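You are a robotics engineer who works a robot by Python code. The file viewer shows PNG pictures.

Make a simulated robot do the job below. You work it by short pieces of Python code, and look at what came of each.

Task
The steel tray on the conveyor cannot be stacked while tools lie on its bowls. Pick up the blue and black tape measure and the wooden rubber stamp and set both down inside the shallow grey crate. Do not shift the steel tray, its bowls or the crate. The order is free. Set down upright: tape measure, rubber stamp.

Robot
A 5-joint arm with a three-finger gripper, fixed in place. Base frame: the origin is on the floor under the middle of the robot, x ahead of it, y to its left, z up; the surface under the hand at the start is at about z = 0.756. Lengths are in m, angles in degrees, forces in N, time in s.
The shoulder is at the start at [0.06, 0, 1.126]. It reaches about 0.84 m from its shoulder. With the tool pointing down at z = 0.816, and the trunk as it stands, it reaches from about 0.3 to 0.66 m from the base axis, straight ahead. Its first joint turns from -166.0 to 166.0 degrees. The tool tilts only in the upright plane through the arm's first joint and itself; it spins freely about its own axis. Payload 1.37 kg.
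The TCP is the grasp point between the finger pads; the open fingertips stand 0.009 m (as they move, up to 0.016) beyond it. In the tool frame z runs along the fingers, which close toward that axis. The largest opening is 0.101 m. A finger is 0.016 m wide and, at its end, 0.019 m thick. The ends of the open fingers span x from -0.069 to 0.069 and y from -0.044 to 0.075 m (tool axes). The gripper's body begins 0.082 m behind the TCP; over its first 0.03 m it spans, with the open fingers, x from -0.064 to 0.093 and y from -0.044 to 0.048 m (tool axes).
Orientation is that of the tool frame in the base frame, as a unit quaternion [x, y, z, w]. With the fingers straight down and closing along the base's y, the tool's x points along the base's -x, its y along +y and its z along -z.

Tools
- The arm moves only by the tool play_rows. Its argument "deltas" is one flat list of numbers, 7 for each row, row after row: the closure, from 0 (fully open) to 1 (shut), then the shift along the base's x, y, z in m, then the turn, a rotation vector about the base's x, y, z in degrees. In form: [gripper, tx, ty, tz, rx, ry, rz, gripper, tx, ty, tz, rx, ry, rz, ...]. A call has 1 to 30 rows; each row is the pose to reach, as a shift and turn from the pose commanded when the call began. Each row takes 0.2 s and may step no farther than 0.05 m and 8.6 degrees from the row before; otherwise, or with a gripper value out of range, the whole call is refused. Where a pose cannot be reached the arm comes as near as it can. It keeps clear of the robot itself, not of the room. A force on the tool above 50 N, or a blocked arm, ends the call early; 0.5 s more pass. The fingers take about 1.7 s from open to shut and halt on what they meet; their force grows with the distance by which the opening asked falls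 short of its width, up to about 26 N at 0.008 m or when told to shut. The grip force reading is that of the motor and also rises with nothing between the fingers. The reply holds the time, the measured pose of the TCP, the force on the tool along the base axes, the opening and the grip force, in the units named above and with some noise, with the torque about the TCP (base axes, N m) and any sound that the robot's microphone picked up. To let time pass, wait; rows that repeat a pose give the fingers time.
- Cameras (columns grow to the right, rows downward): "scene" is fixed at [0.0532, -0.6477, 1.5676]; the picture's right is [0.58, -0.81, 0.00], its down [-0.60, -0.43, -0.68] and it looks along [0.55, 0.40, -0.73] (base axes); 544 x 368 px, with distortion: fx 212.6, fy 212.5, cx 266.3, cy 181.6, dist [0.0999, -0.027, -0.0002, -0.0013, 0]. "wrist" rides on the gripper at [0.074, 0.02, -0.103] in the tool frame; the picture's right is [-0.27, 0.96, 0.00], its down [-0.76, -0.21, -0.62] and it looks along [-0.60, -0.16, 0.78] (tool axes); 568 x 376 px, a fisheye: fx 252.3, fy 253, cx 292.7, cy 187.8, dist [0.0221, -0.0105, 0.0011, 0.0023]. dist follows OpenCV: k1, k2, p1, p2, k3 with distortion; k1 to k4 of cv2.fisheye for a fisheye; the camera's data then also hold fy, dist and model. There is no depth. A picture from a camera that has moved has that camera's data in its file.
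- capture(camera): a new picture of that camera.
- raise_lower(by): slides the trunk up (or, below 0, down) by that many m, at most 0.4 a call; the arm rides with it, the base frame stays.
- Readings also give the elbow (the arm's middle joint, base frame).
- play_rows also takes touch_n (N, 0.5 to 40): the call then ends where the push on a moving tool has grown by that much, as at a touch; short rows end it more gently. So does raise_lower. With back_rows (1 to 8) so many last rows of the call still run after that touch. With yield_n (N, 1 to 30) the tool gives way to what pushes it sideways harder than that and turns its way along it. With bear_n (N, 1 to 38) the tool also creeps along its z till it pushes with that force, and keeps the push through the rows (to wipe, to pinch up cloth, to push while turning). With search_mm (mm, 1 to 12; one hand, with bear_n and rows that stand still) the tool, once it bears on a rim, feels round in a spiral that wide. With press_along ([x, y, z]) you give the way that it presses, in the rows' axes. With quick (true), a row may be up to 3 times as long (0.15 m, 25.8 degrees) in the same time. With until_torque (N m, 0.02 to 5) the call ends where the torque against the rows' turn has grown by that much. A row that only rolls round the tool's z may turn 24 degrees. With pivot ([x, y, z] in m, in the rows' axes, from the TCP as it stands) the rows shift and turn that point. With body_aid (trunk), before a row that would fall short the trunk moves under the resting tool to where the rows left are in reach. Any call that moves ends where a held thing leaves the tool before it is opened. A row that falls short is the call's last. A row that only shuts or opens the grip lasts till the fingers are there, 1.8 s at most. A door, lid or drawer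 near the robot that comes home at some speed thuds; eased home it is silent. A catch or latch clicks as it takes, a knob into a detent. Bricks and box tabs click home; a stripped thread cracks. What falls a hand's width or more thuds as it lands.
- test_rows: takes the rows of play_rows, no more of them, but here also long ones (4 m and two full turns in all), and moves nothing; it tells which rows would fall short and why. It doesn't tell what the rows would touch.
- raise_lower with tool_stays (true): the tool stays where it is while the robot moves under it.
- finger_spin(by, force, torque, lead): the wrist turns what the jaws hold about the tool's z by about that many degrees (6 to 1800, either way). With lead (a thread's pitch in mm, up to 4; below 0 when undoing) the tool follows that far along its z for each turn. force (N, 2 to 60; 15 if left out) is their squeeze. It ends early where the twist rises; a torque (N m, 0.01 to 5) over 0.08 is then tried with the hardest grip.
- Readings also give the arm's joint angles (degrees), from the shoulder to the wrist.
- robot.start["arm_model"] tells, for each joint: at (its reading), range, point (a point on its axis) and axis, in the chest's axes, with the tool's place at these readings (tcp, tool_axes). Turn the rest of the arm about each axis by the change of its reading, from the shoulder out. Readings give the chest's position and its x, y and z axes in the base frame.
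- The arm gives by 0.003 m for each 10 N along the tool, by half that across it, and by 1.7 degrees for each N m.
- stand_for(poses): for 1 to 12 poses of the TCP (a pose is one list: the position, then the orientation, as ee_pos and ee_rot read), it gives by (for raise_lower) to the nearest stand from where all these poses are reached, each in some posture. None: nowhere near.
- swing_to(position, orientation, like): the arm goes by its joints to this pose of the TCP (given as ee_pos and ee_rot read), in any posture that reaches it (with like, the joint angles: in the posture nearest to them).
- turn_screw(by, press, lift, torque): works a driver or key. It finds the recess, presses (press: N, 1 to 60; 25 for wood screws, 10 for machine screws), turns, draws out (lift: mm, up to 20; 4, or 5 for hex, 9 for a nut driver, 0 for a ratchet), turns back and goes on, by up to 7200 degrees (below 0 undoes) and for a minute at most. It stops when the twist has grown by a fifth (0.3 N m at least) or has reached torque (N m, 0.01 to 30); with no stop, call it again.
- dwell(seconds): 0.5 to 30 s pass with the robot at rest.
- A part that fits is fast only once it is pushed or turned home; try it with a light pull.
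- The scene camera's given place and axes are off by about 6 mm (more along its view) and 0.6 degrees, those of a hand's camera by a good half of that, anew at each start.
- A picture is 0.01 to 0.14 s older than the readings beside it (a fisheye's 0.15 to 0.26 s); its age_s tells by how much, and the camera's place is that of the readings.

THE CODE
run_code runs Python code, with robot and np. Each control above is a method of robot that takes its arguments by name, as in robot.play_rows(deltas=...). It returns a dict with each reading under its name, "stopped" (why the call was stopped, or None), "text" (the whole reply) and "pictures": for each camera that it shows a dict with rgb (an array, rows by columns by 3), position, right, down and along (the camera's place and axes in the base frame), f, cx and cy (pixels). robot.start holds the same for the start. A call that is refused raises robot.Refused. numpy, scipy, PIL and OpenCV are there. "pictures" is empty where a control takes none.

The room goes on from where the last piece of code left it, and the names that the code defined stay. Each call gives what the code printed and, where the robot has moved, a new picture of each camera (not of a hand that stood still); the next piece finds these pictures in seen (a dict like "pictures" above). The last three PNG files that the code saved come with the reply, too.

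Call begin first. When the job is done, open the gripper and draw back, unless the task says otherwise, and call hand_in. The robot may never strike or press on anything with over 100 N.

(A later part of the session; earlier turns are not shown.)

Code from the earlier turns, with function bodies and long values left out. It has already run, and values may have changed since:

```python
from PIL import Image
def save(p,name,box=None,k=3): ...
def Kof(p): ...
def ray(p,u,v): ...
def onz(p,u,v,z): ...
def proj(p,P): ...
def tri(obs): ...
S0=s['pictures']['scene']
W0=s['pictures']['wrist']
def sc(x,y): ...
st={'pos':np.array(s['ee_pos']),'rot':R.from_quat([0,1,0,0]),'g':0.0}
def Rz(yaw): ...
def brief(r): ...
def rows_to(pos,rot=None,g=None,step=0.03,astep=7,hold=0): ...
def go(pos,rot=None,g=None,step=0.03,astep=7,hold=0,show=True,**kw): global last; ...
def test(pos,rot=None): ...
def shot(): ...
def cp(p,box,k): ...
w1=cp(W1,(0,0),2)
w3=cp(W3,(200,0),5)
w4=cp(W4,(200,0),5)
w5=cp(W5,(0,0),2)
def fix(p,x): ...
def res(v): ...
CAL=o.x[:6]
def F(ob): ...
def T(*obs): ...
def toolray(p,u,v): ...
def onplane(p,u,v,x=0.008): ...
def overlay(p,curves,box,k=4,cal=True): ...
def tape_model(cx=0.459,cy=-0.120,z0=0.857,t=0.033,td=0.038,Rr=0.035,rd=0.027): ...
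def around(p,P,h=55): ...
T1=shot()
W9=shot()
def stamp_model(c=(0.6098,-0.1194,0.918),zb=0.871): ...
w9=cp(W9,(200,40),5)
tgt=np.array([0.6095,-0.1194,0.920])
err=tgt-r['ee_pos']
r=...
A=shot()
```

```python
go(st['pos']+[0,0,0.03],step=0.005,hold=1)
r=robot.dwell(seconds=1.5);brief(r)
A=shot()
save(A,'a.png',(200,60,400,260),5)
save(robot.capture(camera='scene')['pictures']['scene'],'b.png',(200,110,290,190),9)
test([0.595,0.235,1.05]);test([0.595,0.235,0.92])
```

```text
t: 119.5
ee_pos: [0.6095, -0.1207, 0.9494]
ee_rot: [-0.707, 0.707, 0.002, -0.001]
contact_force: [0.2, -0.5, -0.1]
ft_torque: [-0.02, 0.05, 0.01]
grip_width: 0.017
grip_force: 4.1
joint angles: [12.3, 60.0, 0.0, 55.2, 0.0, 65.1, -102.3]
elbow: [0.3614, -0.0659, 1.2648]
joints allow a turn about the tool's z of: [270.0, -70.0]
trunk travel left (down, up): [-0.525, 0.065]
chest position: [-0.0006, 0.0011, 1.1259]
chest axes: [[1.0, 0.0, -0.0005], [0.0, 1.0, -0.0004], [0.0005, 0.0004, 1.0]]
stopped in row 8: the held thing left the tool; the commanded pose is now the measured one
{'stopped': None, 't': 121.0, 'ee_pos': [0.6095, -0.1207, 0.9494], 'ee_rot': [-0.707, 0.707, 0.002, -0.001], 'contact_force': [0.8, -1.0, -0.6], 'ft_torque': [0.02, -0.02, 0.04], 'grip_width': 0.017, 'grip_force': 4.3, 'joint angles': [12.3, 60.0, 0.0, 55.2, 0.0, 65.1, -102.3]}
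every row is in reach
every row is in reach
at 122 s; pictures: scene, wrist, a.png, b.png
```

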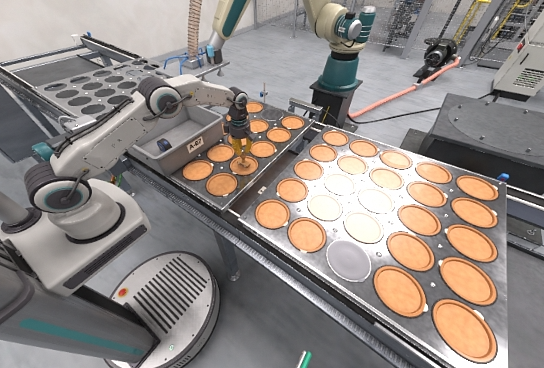

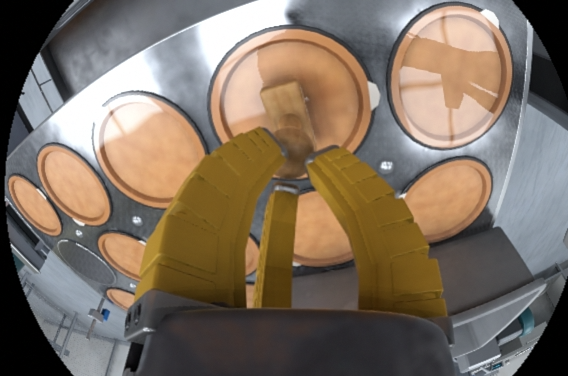

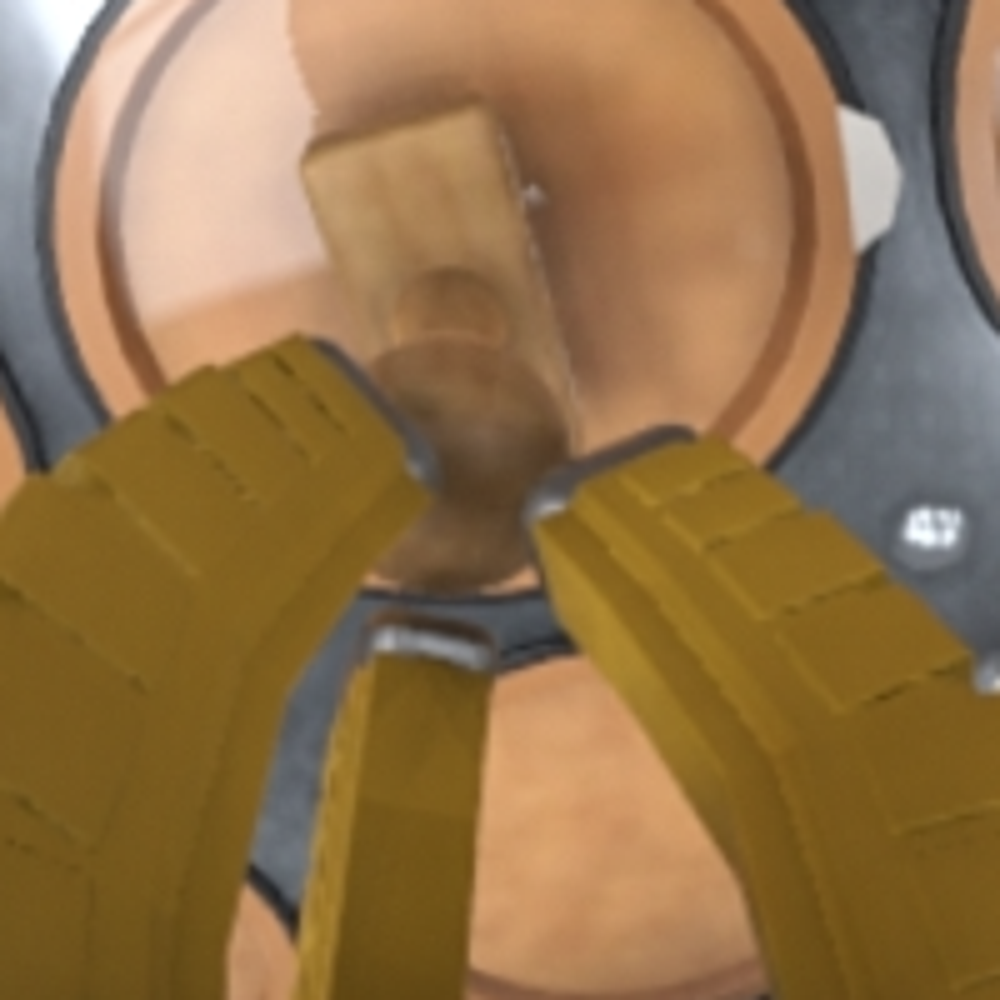

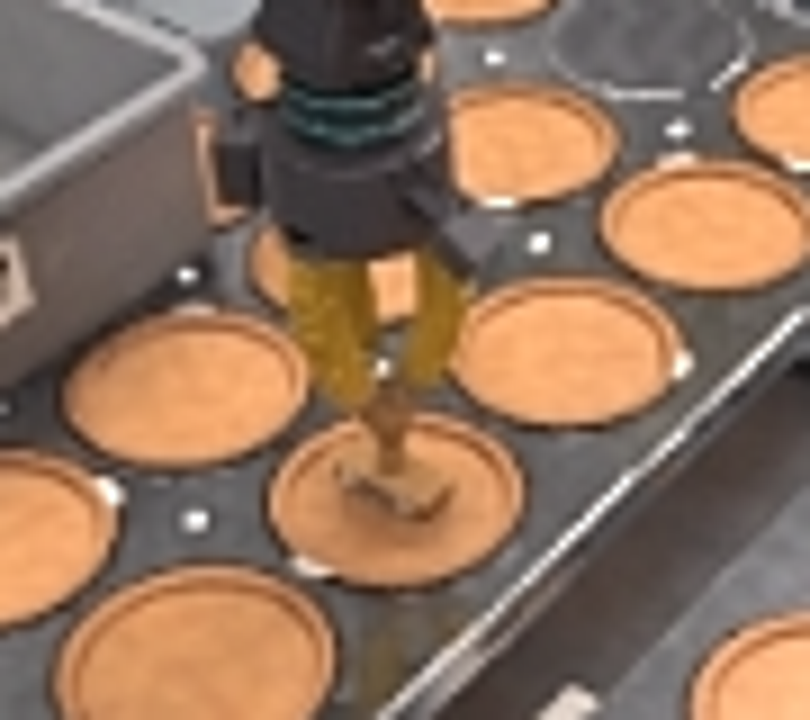

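```python
go(st['pos']+[0,0,0.03],step=0.01)
go(st['pos'],g=0.0,hold=1)
V0=shot()
go([0.50,-0.12,0.98],Rz(0))
go([0.50,-0.12,0.92],step=0.015,touch_n=4)
V1=shot()
save(V0,'a.png',(220,50,370,200),6)
u,v=proj(fix(V1,CAL),[0.61,-0.12,0.895])[0].astype(int);print(u,v)
B1=(u-55,v-55,u+55,v+55)
save(V1,'b.png',B1,9)
```

```text
{'stopped': None, 't': 122.7, 'ee_pos': [0.6086, -0.1195, 0.9793], 'ee_rot': [-0.707, 0.707, 0.002, -0.001], 'contact_force': [-0.4, -1.0, -0.3], 'ft_torque': [0.0, -0.04, 0.0], 'grip_width': 0.017, 'grip_force': 3.8, 'joint angles': [12.3, 57.8, 0.0, 53.2, 0.0, 69.3, -102.3]}
{'stopped': None, 't': 124.4, 'ee_pos': [0.609, -0.1192, 0.9794], 'ee_rot': [0.707, -0.707, -0.003, 0.002], 'contact_force': [0.3, 0.0, -0.2], 'ft_torque': [0.01, 0.0, 0.0], 'grip_width': 0.0983, 'grip_force': 0.1, 'joint angles': [12.3, 57.9, 0.0, 52.8, 0.0, 69.6, -102.2]}
{'stopped': None, 't': 128.0, 'ee_pos': [0.4977, -0.1192, 0.9806], 'ee_rot': [0.001, 1.0, 0.0, 0.001], 'contact_force': [0.4, -0.5, 0.1], 'ft_torque': [0.0, -0.02, 0.02], 'grip_width': 0.0983, 'grip_force': 0.1, 'joint angles': [15.2, 38.4, 0.0, 94.4, 0.0, 47.0, -15.1]}
{'stopped': None, 't': 130.7, 'ee_pos': [0.5003, -0.1186, 0.9198], 'ee_rot': [-0.001, 1.0, 0.0, 0.0], 'contact_force': [0.4, 0.0, 0.9], 'ft_torque': [-0.01, 0.03, 0.01], 'grip_width': 0.0983, 'grip_force': 0.1, 'joint angles': [15.1, 45.1, 0.0, 96.5, 0.0, 38.4, -15.2]}
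320 261
at 131 s; pictures: scene, wrist, a.png, b.png
```

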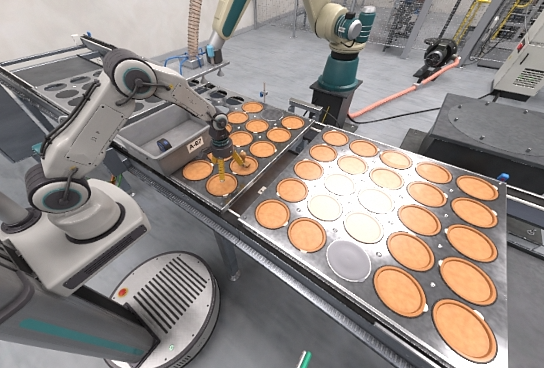

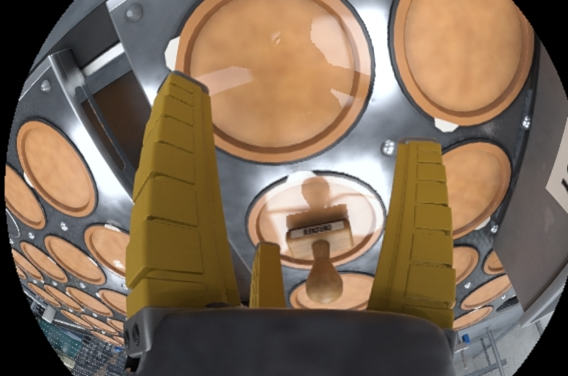

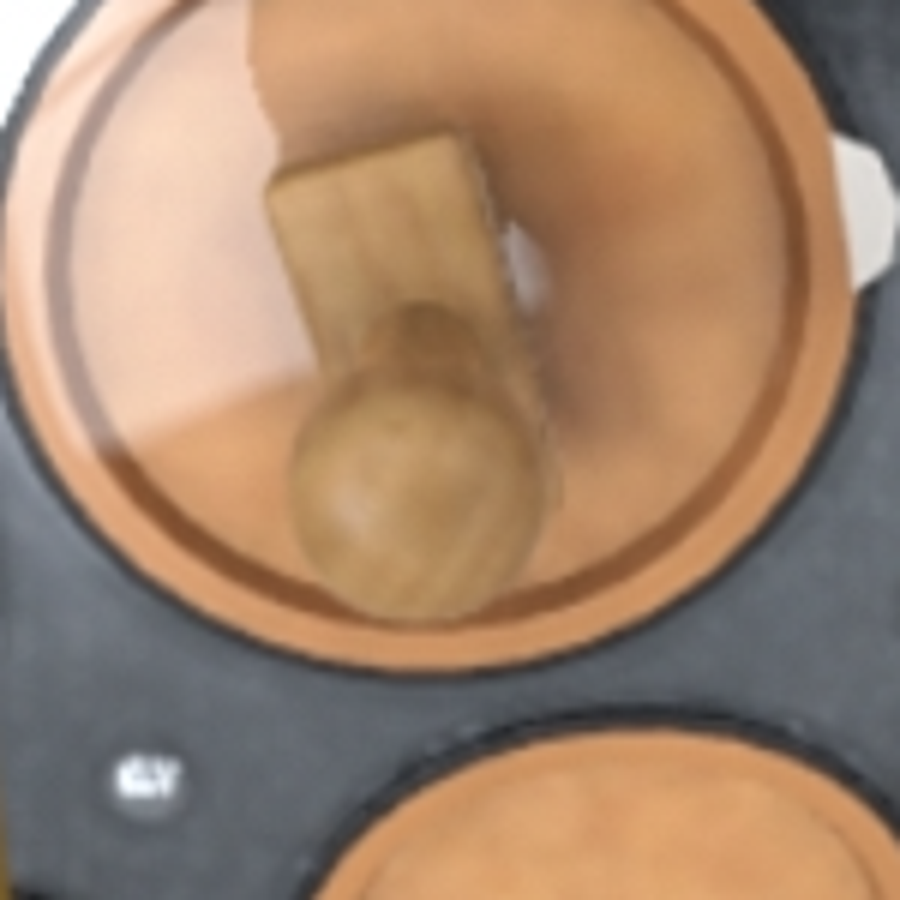

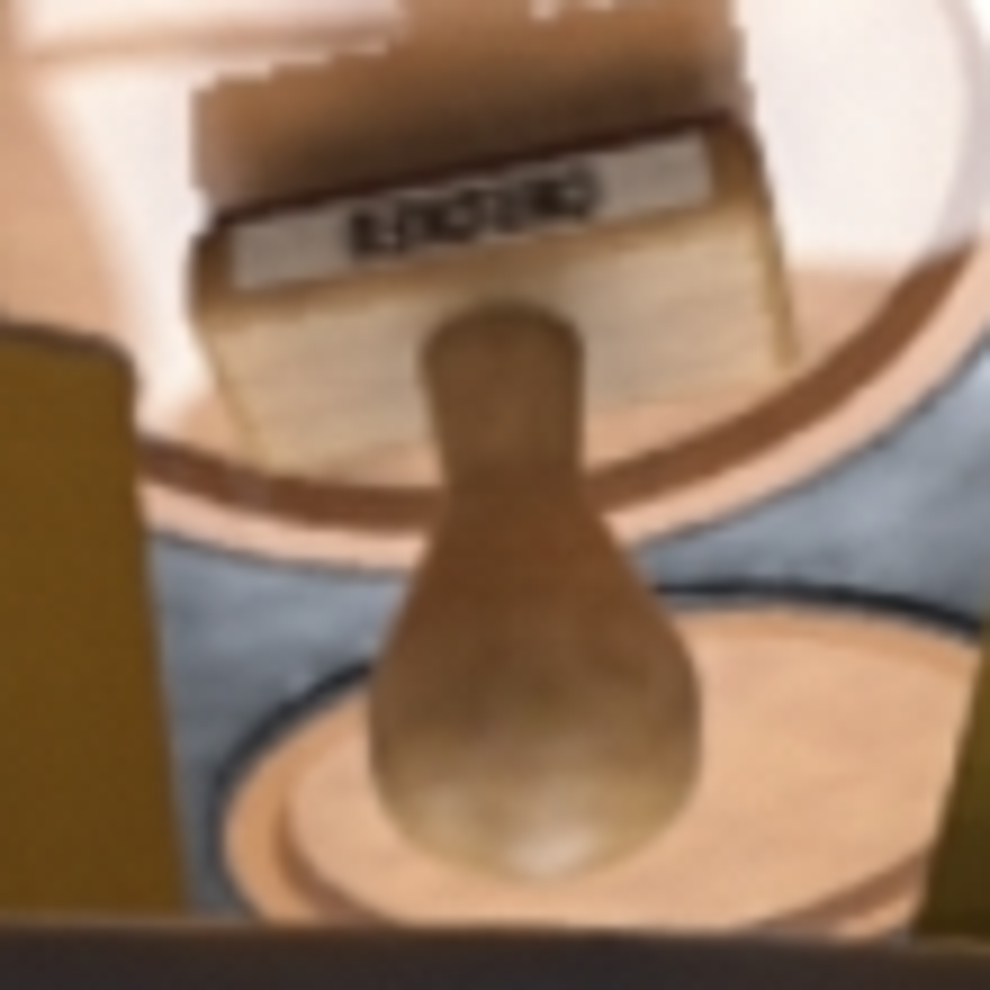

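```python
v0=cp(V0,(220,50),6);v1=cp(V1,B1,9)
K,e=T(v0(416,495),v1(537,725));print(K,e)
print('neck base',T(v0(425,355),v1(501,355)))
print('corners',T(v0(268,190),v1(272,478)),T(v0(460,135),v1(200,320)))
def onx(ob,x):
    q,u,v=F(ob);d=ray(q,u,v);return q['position']+d*(x-q['position'][0])/d[0]
for l,r_ in [((421,365),(582,345)),((445,490),(582,470)),((405,590),(650,575)),((368,700),(700,690)),((385,810),(680,800))]:
    a=onx(v1(*l),K[0]);b=onx(v1(*r_),K[0]);print((a+b)/2,np.linalg.norm(a-b))
print('top',onx(v1(545,885),K[0]))
print('bottom edge',onx(v1(470,165),K[0]-0.0135),'top edge',onx(v1(470,268),K[0]-0.0135))
```

```text
[ 0.61   -0.1187  0.92  ] [array([-0.,  0.]), array([-0., -0.])]
neck base (array([ 0.6089, -0.1195,  0.8764]), [array([-0.1,  0.7]), array([-0.6, -0.3])])
corners (array([ 0.6237, -0.1485,  0.8761]), [array([-0.3,  1.6]), array([-1.3, -0.4])]) (array([ 0.5962, -0.1489,  0.8753]), [array([-0.3,  1.5]), array([-1.3, -0.4])])
[ 0.61   -0.119   0.8759] 0.017039905072863588
[ 0.61   -0.119   0.8919] 0.013841846768265408
[ 0.61   -0.1186  0.9043] 0.0238640352523604
[ 0.61   -0.119   0.9169] 0.03123833537420527
[ 0.61   -0.1199  0.9283] 0.026840975397704307
top [ 0.61   -0.1191  0.9364]
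bottom edge [ 0.5965 -0.1188  0.861 ] top edge [ 0.5965 -0.1197  0.875 ]
at 131 s; pictures: none, as the robot has not moved
```

```python
go([0.50,-0.12,0.985],step=0.015)
go([0.6095,-0.119,0.985],Rz(90))
tgt=np.array([0.6095,-0.119,0.903])
go(tgt+[-0.0005,0.0005,0.001],g=0.2,step=0.01,touch_n=4)
r=robot.dwell(seconds=0.5);brief(r)
err=tgt-r['ee_pos'];print(err)
if np.abs(err).max()>0.0012: go(st['pos']+err*0.8,hold=1)
for g in (0.55,0.70,0.76,0.81,0.86,0.90,0.94):
    r=go(st['pos'],g=g,hold=2)
    if r['grip_force']>14: break
A=shot()
Image.fromarray(overlay(A,stamp_model((0.6095,-0.119,0.920),0.876),np.array([200,80,400,280]),5)).save('a.png')
save(robot.capture(camera='scene')['pictures']['scene'],'b.png',(200,110,290,190),9)
```

```text
{'stopped': None, 't': 132.8, 'ee_pos': [0.4985, -0.1177, 0.9851], 'ee_rot': [-0.001, 1.0, -0.001, 0.001], 'contact_force': [-0.2, -0.3, 0.9], 'ft_torque': [0.0, 0.01, 0.0], 'grip_width': 0.0983, 'grip_force': 0.1, 'joint angles': [15.1, 38.1, 0.0, 94.0, 0.0, 47.8, -15.2]}
{'stopped': None, 't': 135.7, 'ee_pos': [0.6086, -0.1168, 0.9838], 'ee_rot': [0.707, -0.707, -0.003, 0.001], 'contact_force': [-0.7, -0.9, -0.5], 'ft_torque': [0.03, 0.02, 0.04], 'grip_width': 0.0983, 'grip_force': 0.0, 'joint angles': [12.1, 57.5, 0.0, 52.7, 0.0, 70.1, -102.1]}
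{'stopped': None, 't': 139.8, 'ee_pos': [0.6075, -0.1167, 0.9047], 'ee_rot': [-0.707, 0.707, 0.003, -0.001], 'contact_force': [-0.3, -0.3, 1.1], 'ft_torque': [0.0, -0.01, -0.02], 'grip_width': 0.0792, 'grip_force': 1.5, 'joint angles': [12.1, 63.5, 0.0, 57.5, 0.0, 59.3, -102.0]}
{'stopped': None, 't': 140.3, 'ee_pos': [0.6075, -0.1167, 0.9049], 'ee_rot': [-0.707, 0.707, 0.003, -0.001], 'contact_force': [0.5, -0.6, -0.1], 'ft_torque': [0.01, 0.01, 0.01], 'grip_width': 0.0792, 'grip_force': 1.7, 'joint angles': [12.1, 63.5, 0.0, 57.5, 0.0, 59.3, -102.0]}
[ 0.002  -0.0023 -0.0019]
{'stopped': None, 't': 140.7, 'ee_pos': [0.6092, -0.1174, 0.9024], 'ee_rot': [-0.707, 0.707, 0.003, -0.001], 'contact_force': [-0.1, -0.4, 0.4], 'ft_torque': [-0.03, 0.0, 0.02], 'grip_width': 0.0792, 'grip_force': 1.8, 'joint angles': [12.2, 64.0, 0.0, 56.5, 0.0, 59.8, -102.1]}
{'stopped': None, 't': 142.3, 'ee_pos': [0.6097, -0.1174, 0.9023], 'ee_rot': [-0.707, 0.707, 0.0, 0.001], 'contact_force': [0.3, 0.3, -0.1], 'ft_torque': [0.02, 0.01, -0.01], 'grip_width': 0.0441, 'grip_force': 3.2, 'joint angles': [12.2, 63.8, 0.0, 57.2, 0.0, 59.0, -102.1]}
{'stopped': None, 't': 143.5, 'ee_pos': [0.6094, -0.1176, 0.902], 'ee_rot': [-0.707, 0.707, 0.0, 0.001], 'contact_force': [0.5, -0.6, 1.1], 'ft_torque': [0.02, 0.04, 0.02], 'grip_width': 0.03, 'grip_force': 3.4, 'joint angles': [12.2, 63.8, 0.0, 57.3, 0.0, 58.9, -102.1]}
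{'stopped': None, 't': 144.7, 'ee_pos': [0.6095, -0.1177, 0.9025], 'ee_rot': [-0.707, 0.707, 0.0, 0.001], 'contact_force': [-0.2, -0.4, -0.4], 'ft_torque': [-0.01, -0.02, 0.0], 'grip_width': 0.0235, 'grip_force': 3.6, 'joint angles': [12.2, 63.8, 0.0, 57.2, 0.0, 59.1, -102.1]}
{'stopped': None, 't': 145.9, 'ee_pos': [0.6096, -0.1177, 0.9019], 'ee_rot': [-0.707, 0.707, 0.0, 0.0], 'contact_force': [-0.2, 0.2, 0.2], 'ft_torque': [0.01, -0.01, -0.01], 'grip_width': 0.0189, 'grip_force': 4.0, 'joint angles': [12.2, 63.9, 0.0, 57.1, 0.0, 59.1, -102.1]}
{'stopped': None, 't': 147.1, 'ee_pos': [0.6097, -0.1176, 0.9024], 'ee_rot': [-0.707, 0.707, 0.0, 0.0], 'contact_force': [0.2, -0.1, 0.2], 'ft_torque': [-0.01, -0.01, 0.01], 'grip_width': 0.0146, 'grip_force': 8.9, 'joint angles': [12.2, 63.9, 0.0, 56.9, 0.0, 59.3, -102.1]}
{'stopped': None, 't': 148.5, 'ee_pos': [0.6096, -0.1176, 0.9023], 'ee_rot': [-0.706, 0.708, 0.001, -0.001], 'contact_force': [0.3, 0.8, 1.0], 'ft_torque': [0.0, 0.0, -0.03], 'grip_width': 0.0139, 'grip_force': 15.3, 'joint angles': [12.2, 64.0, 0.0, 56.7, 0.0, 59.5, -102.1]}
at 149 s; pictures: scene, wrist, a.png, b.png
```

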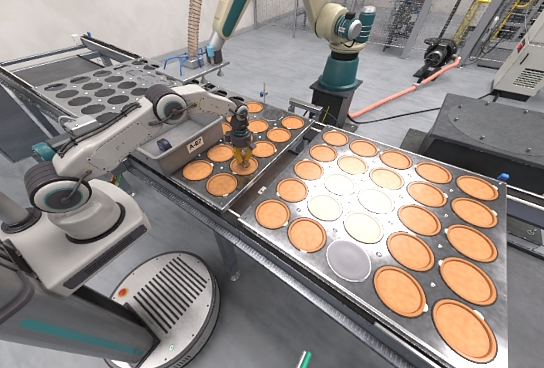

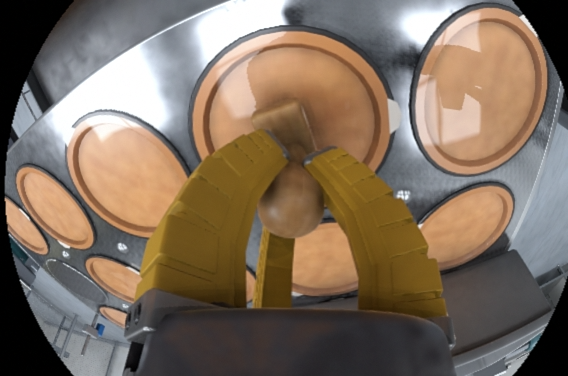

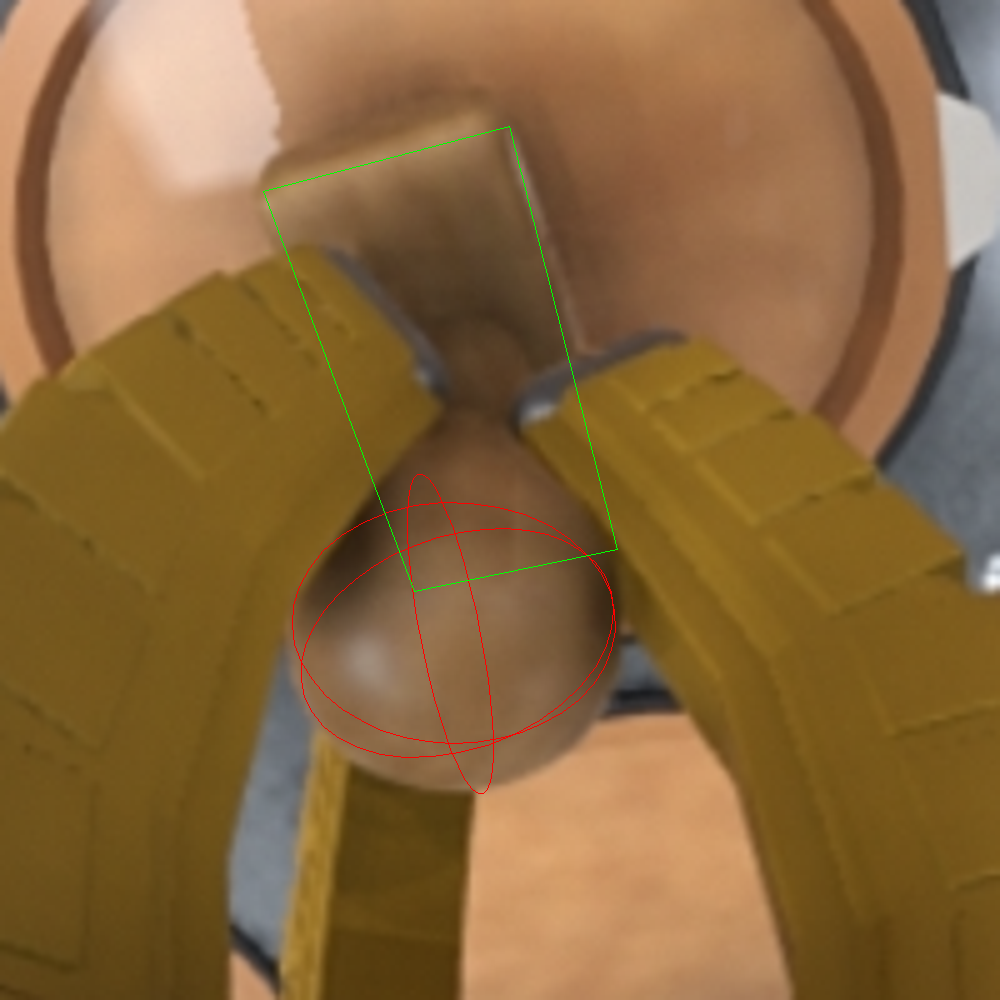

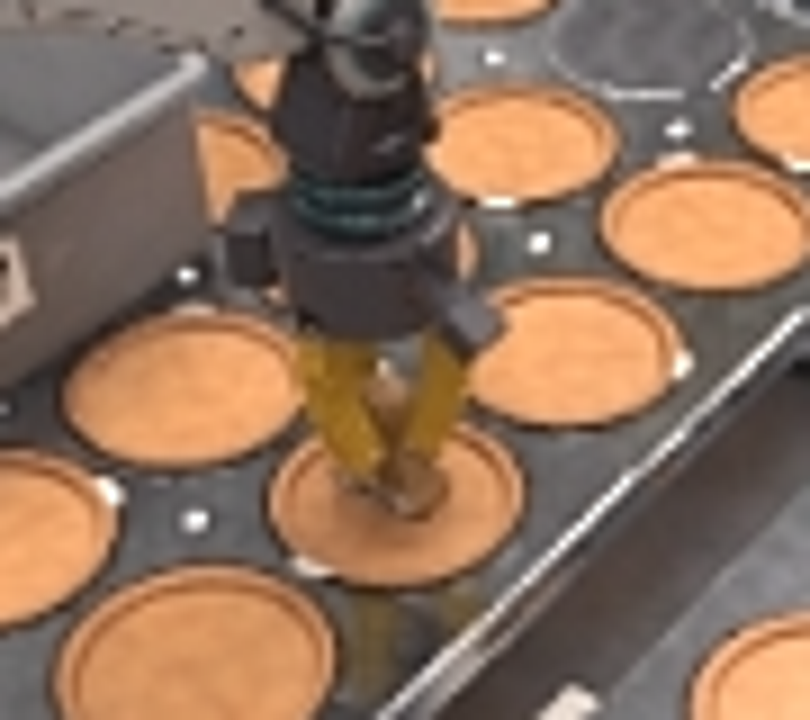

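```python
go(st['pos'],g=0.92,hold=1)
H0=shot()
go(st['pos']+[0,0,0.007],step=0.002,hold=1)
H1=shot()
r=robot.dwell(seconds=4);brief(r)
H2=shot()
save(np.hstack([h['rgb'][80:260,230:360] for h in(H0,H1,H2)]),'a.png',None,4)
```

```text
{'stopped': None, 't': 149.8, 'ee_pos': [0.6093, -0.1177, 0.9022], 'ee_rot': [-0.706, 0.708, 0.001, -0.001], 'contact_force': [0.3, 0.2, 1.5], 'ft_torque': [0.01, 0.01, -0.02], 'grip_width': 0.0138, 'grip_force': 25.7, 'joint angles': [12.2, 63.9, 0.0, 56.9, 0.0, 59.4, -102.1]}
{'stopped': None, 't': 151.7, 'ee_pos': [0.6099, -0.118, 0.9109], 'ee_rot': [-0.706, 0.708, 0.001, -0.001], 'contact_force': [0.5, 0.0, -0.7], 'ft_torque': [0.01, 0.02, 0.0], 'grip_width': 0.0138, 'grip_force': 26.3, 'joint angles': [12.1, 63.4, 0.0, 56.5, 0.0, 60.3, -102.0]}
{'stopped': None, 't': 156.2, 'ee_pos': [0.6098, -0.1179, 0.9107], 'ee_rot': [-0.706, 0.708, 0.001, -0.001], 'contact_force': [0.1, 0.1, -0.4], 'ft_torque': [0.01, 0.0, -0.01], 'grip_width': 0.0138, 'grip_force': 26.0, 'joint angles': [12.1, 63.4, 0.0, 56.5, 0.0, 60.3, -102.0]}
at 157 s; pictures: scene, wrist, a.png
```

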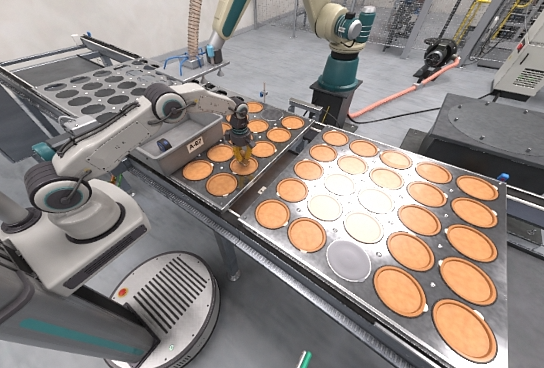

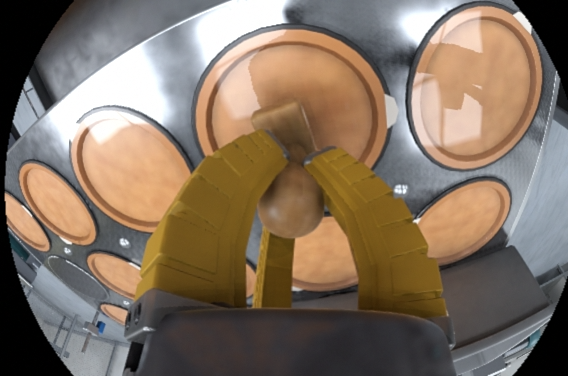

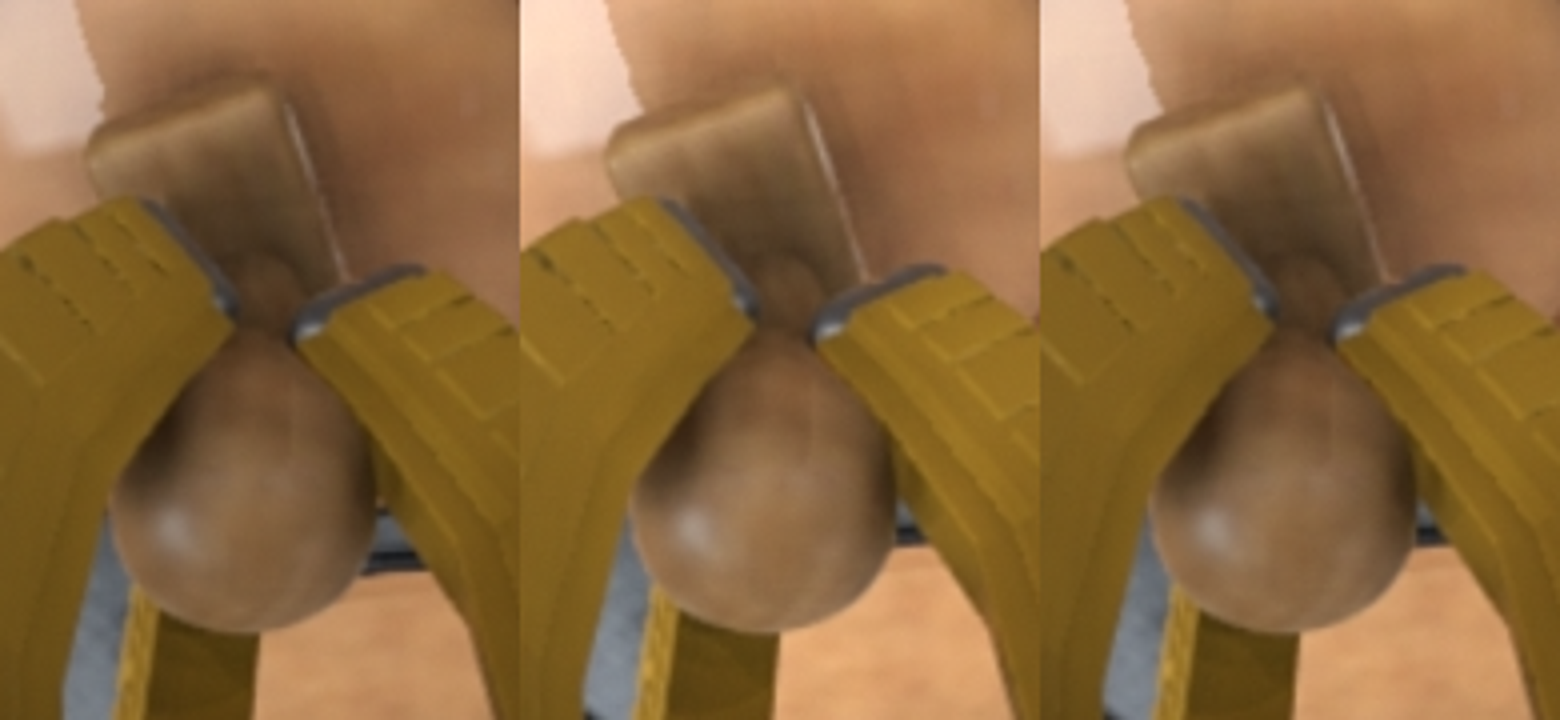

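```python
r=go([st['pos'][0],st['pos'][1],0.94],step=0.005)
if not r['stopped']: r=go([0.60,st['pos'][1],1.055],step=0.012)
H3=shot()
save(np.hstack([h['rgb'][80:260,230:360] for h in(H0,H3)]),'a.png',None,4)
```

```text
{'stopped': None, 't': 158.6, 'ee_pos': [0.6093, -0.1187, 0.9404], 'ee_rot': [-0.706, 0.708, 0.001, -0.001], 'contact_force': [-0.8, -0.2, -0.1], 'ft_torque': [0.04, -0.04, 0.02], 'grip_width': 0.0138, 'grip_force': 25.9, 'joint angles': [12.2, 60.6, 0.0, 55.8, 0.0, 63.8, -102.1]}
{'stopped': None, 't': 161.0, 'ee_pos': [0.5992, -0.1191, 1.0565], 'ee_rot': [-0.706, 0.708, 0.001, -0.001], 'contact_force': [1.0, 0.0, 0.3], 'ft_torque': [-0.04, -0.02, 0.01], 'grip_width': 0.0138, 'grip_force': 25.6, 'joint angles': [12.5, 51.8, 0.0, 49.2, 0.0, 79.2, -102.4]}
at 161 s; pictures: scene, wrist, a.png
```

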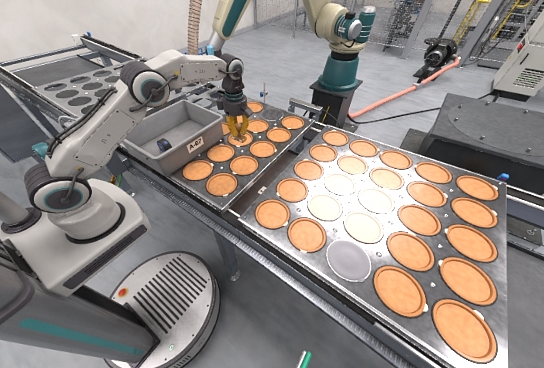

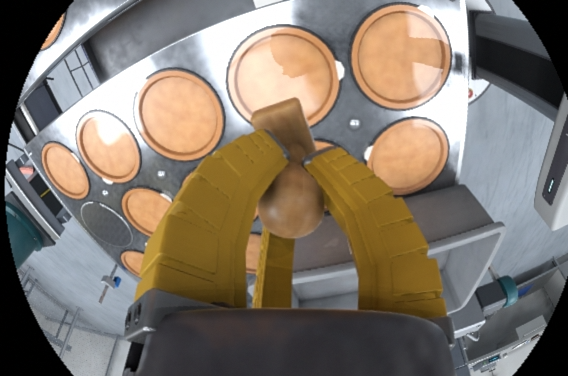

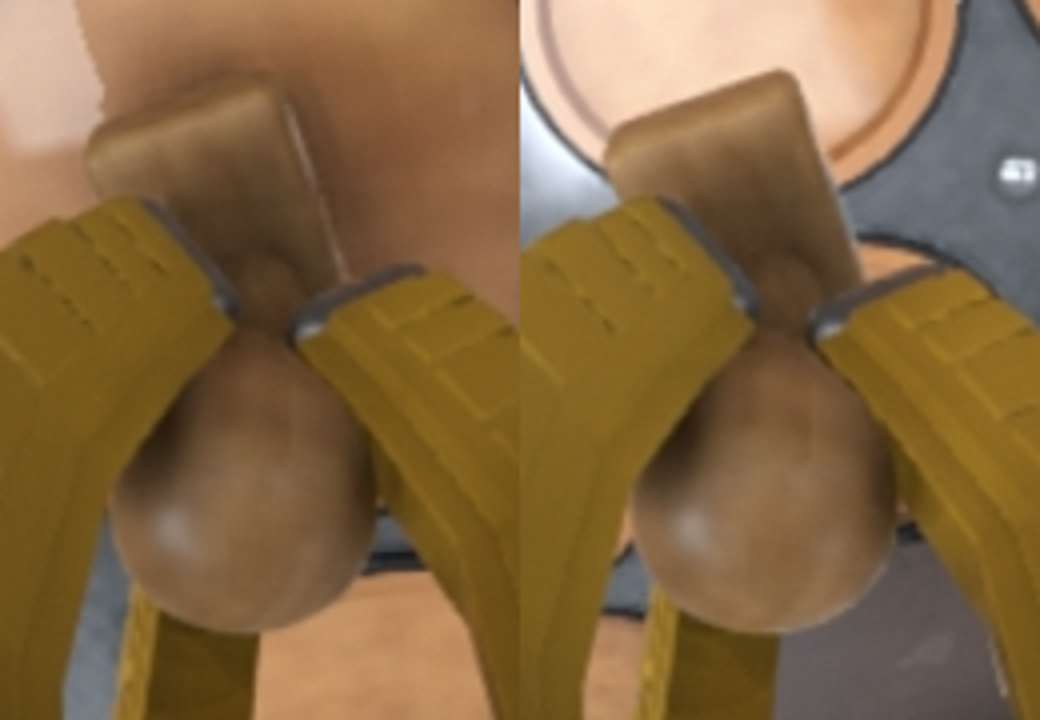

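```python
r=go([0.585,0.24,1.055],step=0.018)
if not r['stopped']: r=go([0.585,0.24,0.92],step=0.012,touch_n=5)
if not r['stopped']: r=go([0.585,0.24,0.898],step=0.0008,touch_n=2.5)
r=robot.dwell(seconds=1.0);brief(r)
H4=shot()
save(np.hstack([h['rgb'][80:260,230:360] for h in(H0,H4)]),'a.png',None,4)
```

```text
{'stopped': None, 't': 166.0, 'ee_pos': [0.5845, 0.2426, 1.0547], 'ee_rot': [-0.707, 0.708, -0.001, -0.003], 'contact_force': [0.2, -0.1, 0.7], 'ft_torque': [-0.04, 0.02, -0.03], 'grip_width': 0.0138, 'grip_force': 26.0, 'joint angles': [-24.7, 61.8, 0.0, 28.2, 0.0, 90.3, -65.2]}
{'stopped': None, 't': 172.0, 'ee_pos': [0.5845, 0.2421, 0.9189], 'ee_rot': [-0.707, 0.708, -0.001, -0.003], 'contact_force': [-0.3, 0.1, -0.1], 'ft_torque': [0.01, 0.02, -0.01], 'grip_width': 0.0138, 'grip_force': 25.6, 'joint angles': [-24.7, 66.1, 0.0, 48.1, 0.0, 66.0, -65.2]}
t: 175.8
ee_pos: [0.584, 0.2421, 0.9101]
ee_rot: [-0.707, 0.708, -0.001, -0.003]
contact_force: [-0.5, 0.8, -0.9]
ft_torque: [0.02, 0.01, 0.0]
grip_width: 0.0138
grip_force: 25.6
joint angles: [-24.7, 67.0, 0.0, 48.2, 0.0, 65.0, -65.3]
elbow: [0.3551, 0.1343, 1.2262]
joints allow a turn about the tool's z of: [230.0, -100.0]
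trunk travel left (down, up): [-0.525, 0.065]
chest position: [-0.0002, 0.0009, 1.1262]
chest axes: [[1.0, 0.0, -0.0004], [0.0, 1.0, -0.0014], [0.0004, 0.0014, 1.0]]
stopped in row 17: the force on the tool changed by as much as was asked; the commanded pose now lies on the row's line, as far along as the tool got
{'stopped': None, 't': 176.8, 'ee_pos': [0.5853, 0.2429, 0.9092], 'ee_rot': [-0.707, 0.708, -0.001, -0.002], 'contact_force': [0.2, -0.1, 0.5], 'ft_torque': [0.04, -0.01, -0.02], 'grip_width': 0.0138, 'grip_force': 26.0, 'joint angles': [-24.7, 67.2, 0.0, 47.9, 0.0, 65.1, -65.2]}
at 177 s; pictures: scene, wrist, a.png
```

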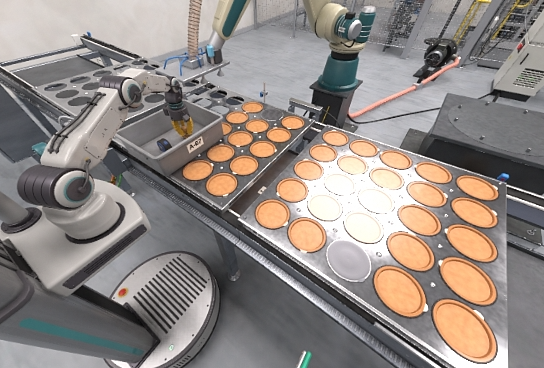

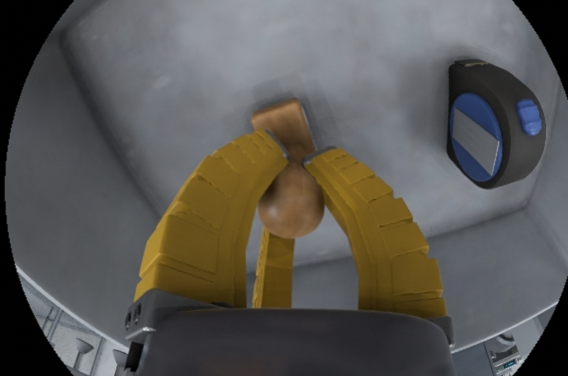

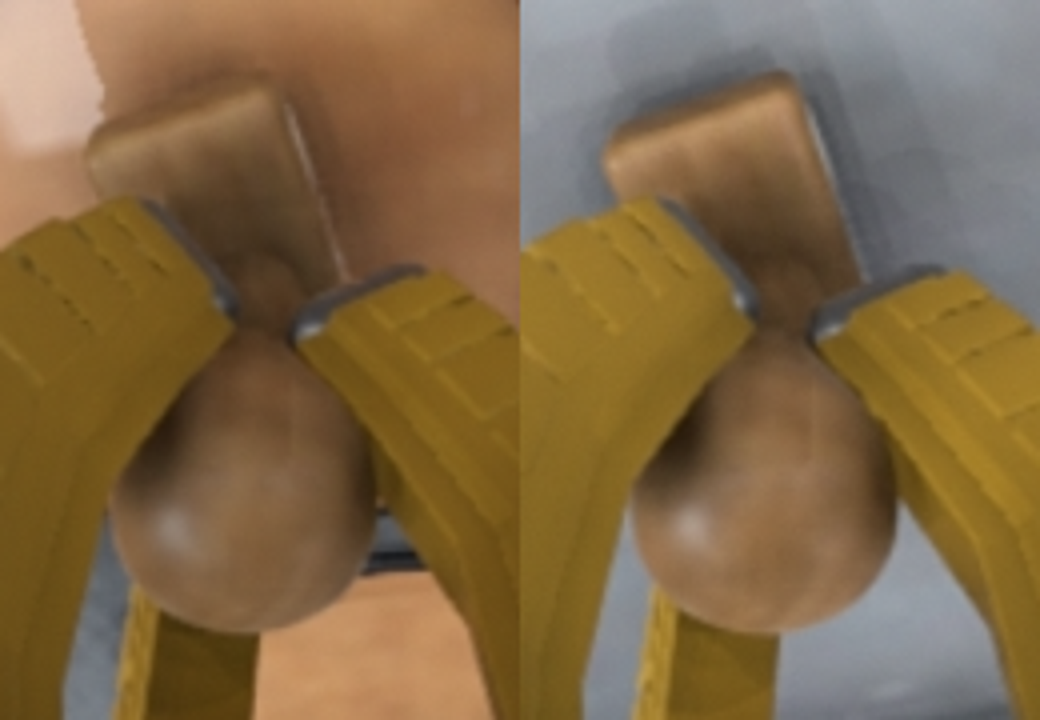

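```python
for g in (0.87,0.82,0.76,0.65,0.45,0.25):
    go(st['pos'],g=g,hold=1)
H5=shot()
save(H5,'a.png',(200,60,400,260),5)
```

```text
{'stopped': None, 't': 178.6, 'ee_pos': [0.5851, 0.2427, 0.9091], 'ee_rot': [-0.707, 0.708, -0.001, -0.002], 'contact_force': [0.1, 0.6, 1.2], 'ft_torque': [0.01, 0.0, -0.02], 'grip_width': 0.0145, 'grip_force': 9.3, 'joint angles': [-24.7, 67.1, 0.0, 48.1, 0.0, 65.0, -65.2]}
{'stopped': None, 't': 179.7, 'ee_pos': [0.5844, 0.2432, 0.9096], 'ee_rot': [-0.707, 0.708, -0.001, -0.003], 'contact_force': [-0.6, 0.5, -0.4], 'ft_torque': [-0.02, 0.0, -0.01], 'grip_width': 0.0174, 'grip_force': 4.3, 'joint angles': [-24.7, 67.1, 0.0, 48.1, 0.0, 65.0, -65.2]}
{'stopped': None, 't': 180.5, 'ee_pos': [0.5846, 0.2427, 0.9091], 'ee_rot': [-0.707, 0.708, 0.0, -0.004], 'contact_force': [-0.2, -0.1, 0.4], 'ft_torque': [0.0, -0.03, -0.02], 'grip_width': 0.0241, 'grip_force': 3.7, 'joint angles': [-24.6, 67.2, 0.0, 48.0, 0.0, 65.1, -65.3]}
{'stopped': None, 't': 181.5, 'ee_pos': [0.5843, 0.2433, 0.9094], 'ee_rot': [-0.706, 0.708, -0.001, -0.001], 'contact_force': [0.2, 0.3, -0.6], 'ft_torque': [0.0, 0.0, 0.01], 'grip_width': 0.0343, 'grip_force': 3.6, 'joint angles': [-24.7, 66.8, 0.0, 48.7, 0.0, 64.4, -65.2]}
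{'stopped': None, 't': 182.5, 'ee_pos': [0.586, 0.2421, 0.9087], 'ee_rot': [-0.706, 0.708, 0.0, -0.001], 'contact_force': [-0.5, 0.1, -0.8], 'ft_torque': [-0.01, 0.03, 0.03], 'grip_width': 0.0545, 'grip_force': 3.2, 'joint angles': [-24.6, 66.9, 0.0, 48.6, 0.0, 64.5, -65.3]}
{'stopped': None, 't': 183.5, 'ee_pos': [0.5856, 0.2424, 0.9092], 'ee_rot': [-0.706, 0.708, 0.0, -0.001], 'contact_force': [-0.4, -0.4, -0.3], 'ft_torque': [0.01, -0.01, 0.01], 'grip_width': 0.0741, 'grip_force': 2.0, 'joint angles': [-24.7, 66.9, 0.0, 48.6, 0.0, 64.6, -65.2]}
at 184 s; pictures: scene, wrist, a.png
```

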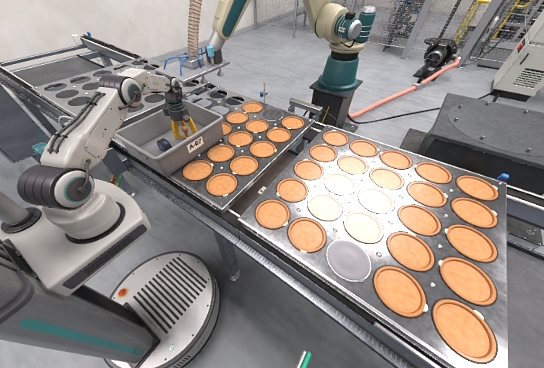

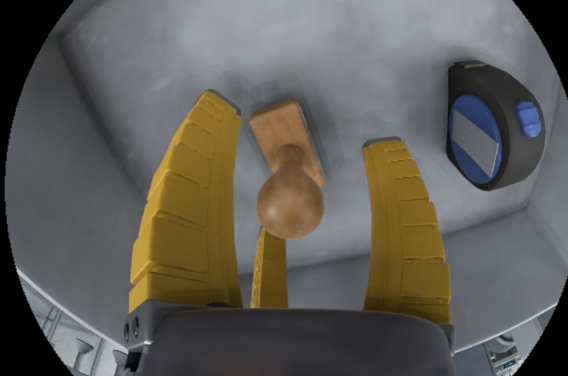

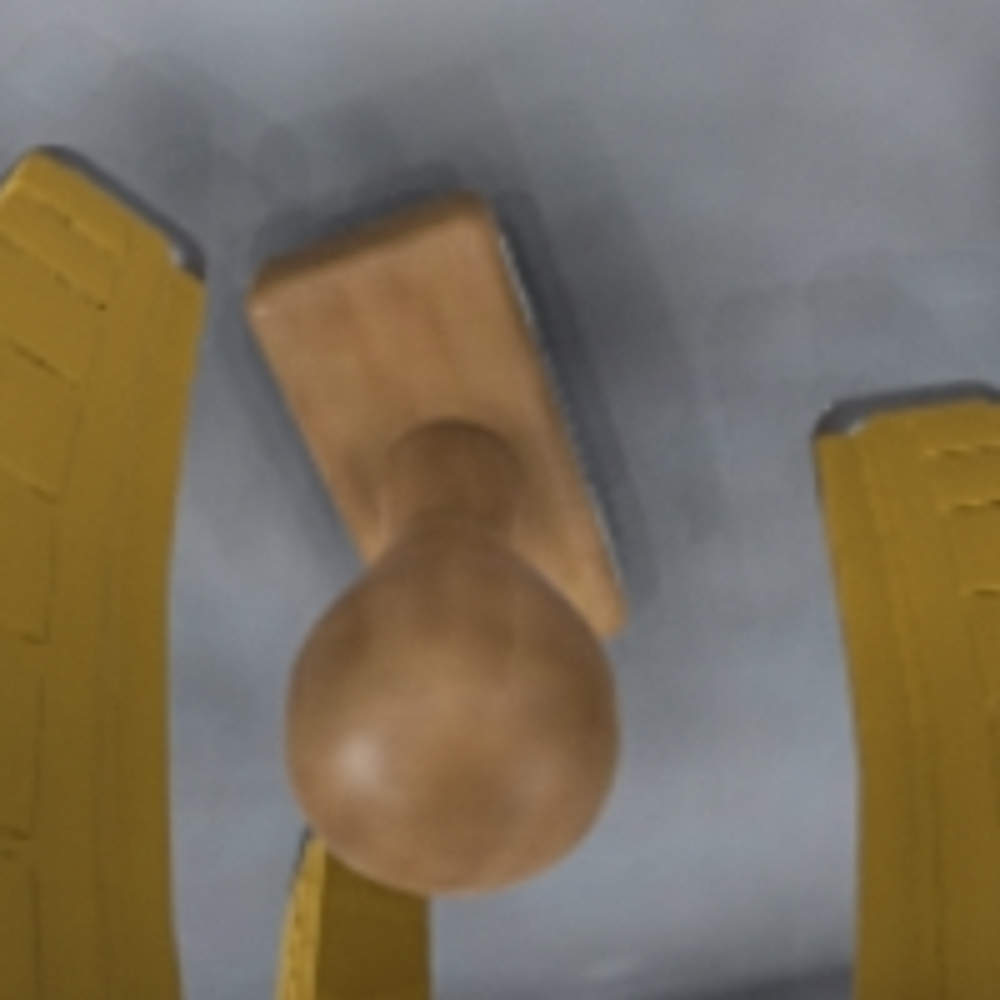

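```python
go([st['pos'][0],st['pos'][1],1.04],step=0.012)
go([0.48,0.22,1.12],Rz(0),g=0.0)
E1=shot(); save(E1,'a.png',None,2)
go([0.422,0.1066,1.1246],Rz(0))
robot.dwell(seconds=2)
E2=shot(); SE=robot.capture(camera='scene')['pictures']['scene']
box=(100,80,320,220)
a=S0['rgb'][box[1]:box[3],box[0]:box[2]];b=SE['rgb'][box[1]:box[3],box[0]:box[2]]
d=np.clip(np.abs(a.astype(int)-b.astype(int))*3,0,255).astype(np.uint8)
save(np.vstack([b,d]),'b.png',None,4)
save(np.vstack([W0['rgb'],E2['rgb']]),'c.png',None,1)
```

```text
{'stopped': None, 't': 186.7, 'ee_pos': [0.5842, 0.2424, 1.039], 'ee_rot': [-0.706, 0.708, 0.0, -0.001], 'contact_force': [0.3, 0.3, -0.1], 'ft_torque': [-0.04, 0.03, 0.02], 'grip_width': 0.0741, 'grip_force': 2.2, 'joint angles': [-24.6, 60.6, 0.0, 34.1, 0.0, 85.4, -65.3]}
{'stopped': None, 't': 189.8, 'ee_pos': [0.479, 0.2209, 1.1195], 'ee_rot': [0.0, 1.0, 0.003, 0.005], 'contact_force': [0.3, -0.3, 0.4], 'ft_torque': [0.0, -0.03, 0.03], 'grip_width': 0.0988, 'grip_force': 0.2, 'joint angles': [-27.5, 32.0, 0.0, 74.1, 0.0, 73.4, 27.5]}
{'stopped': None, 't': 192.3, 'ee_pos': [0.4217, 0.106, 1.1223], 'ee_rot': [-0.003, 1.0, 0.001, 0.004], 'contact_force': [-1.2, 0.4, 0.4], 'ft_torque': [-0.01, 0.01, -0.03], 'grip_width': 0.0988, 'grip_force': 0.0, 'joint angles': [-16.2, 15.5, 0.0, 100.5, 0.0, 63.6, 16.0]}
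at 195 s; pictures: scene, wrist, a.png, b.png, c.png
```

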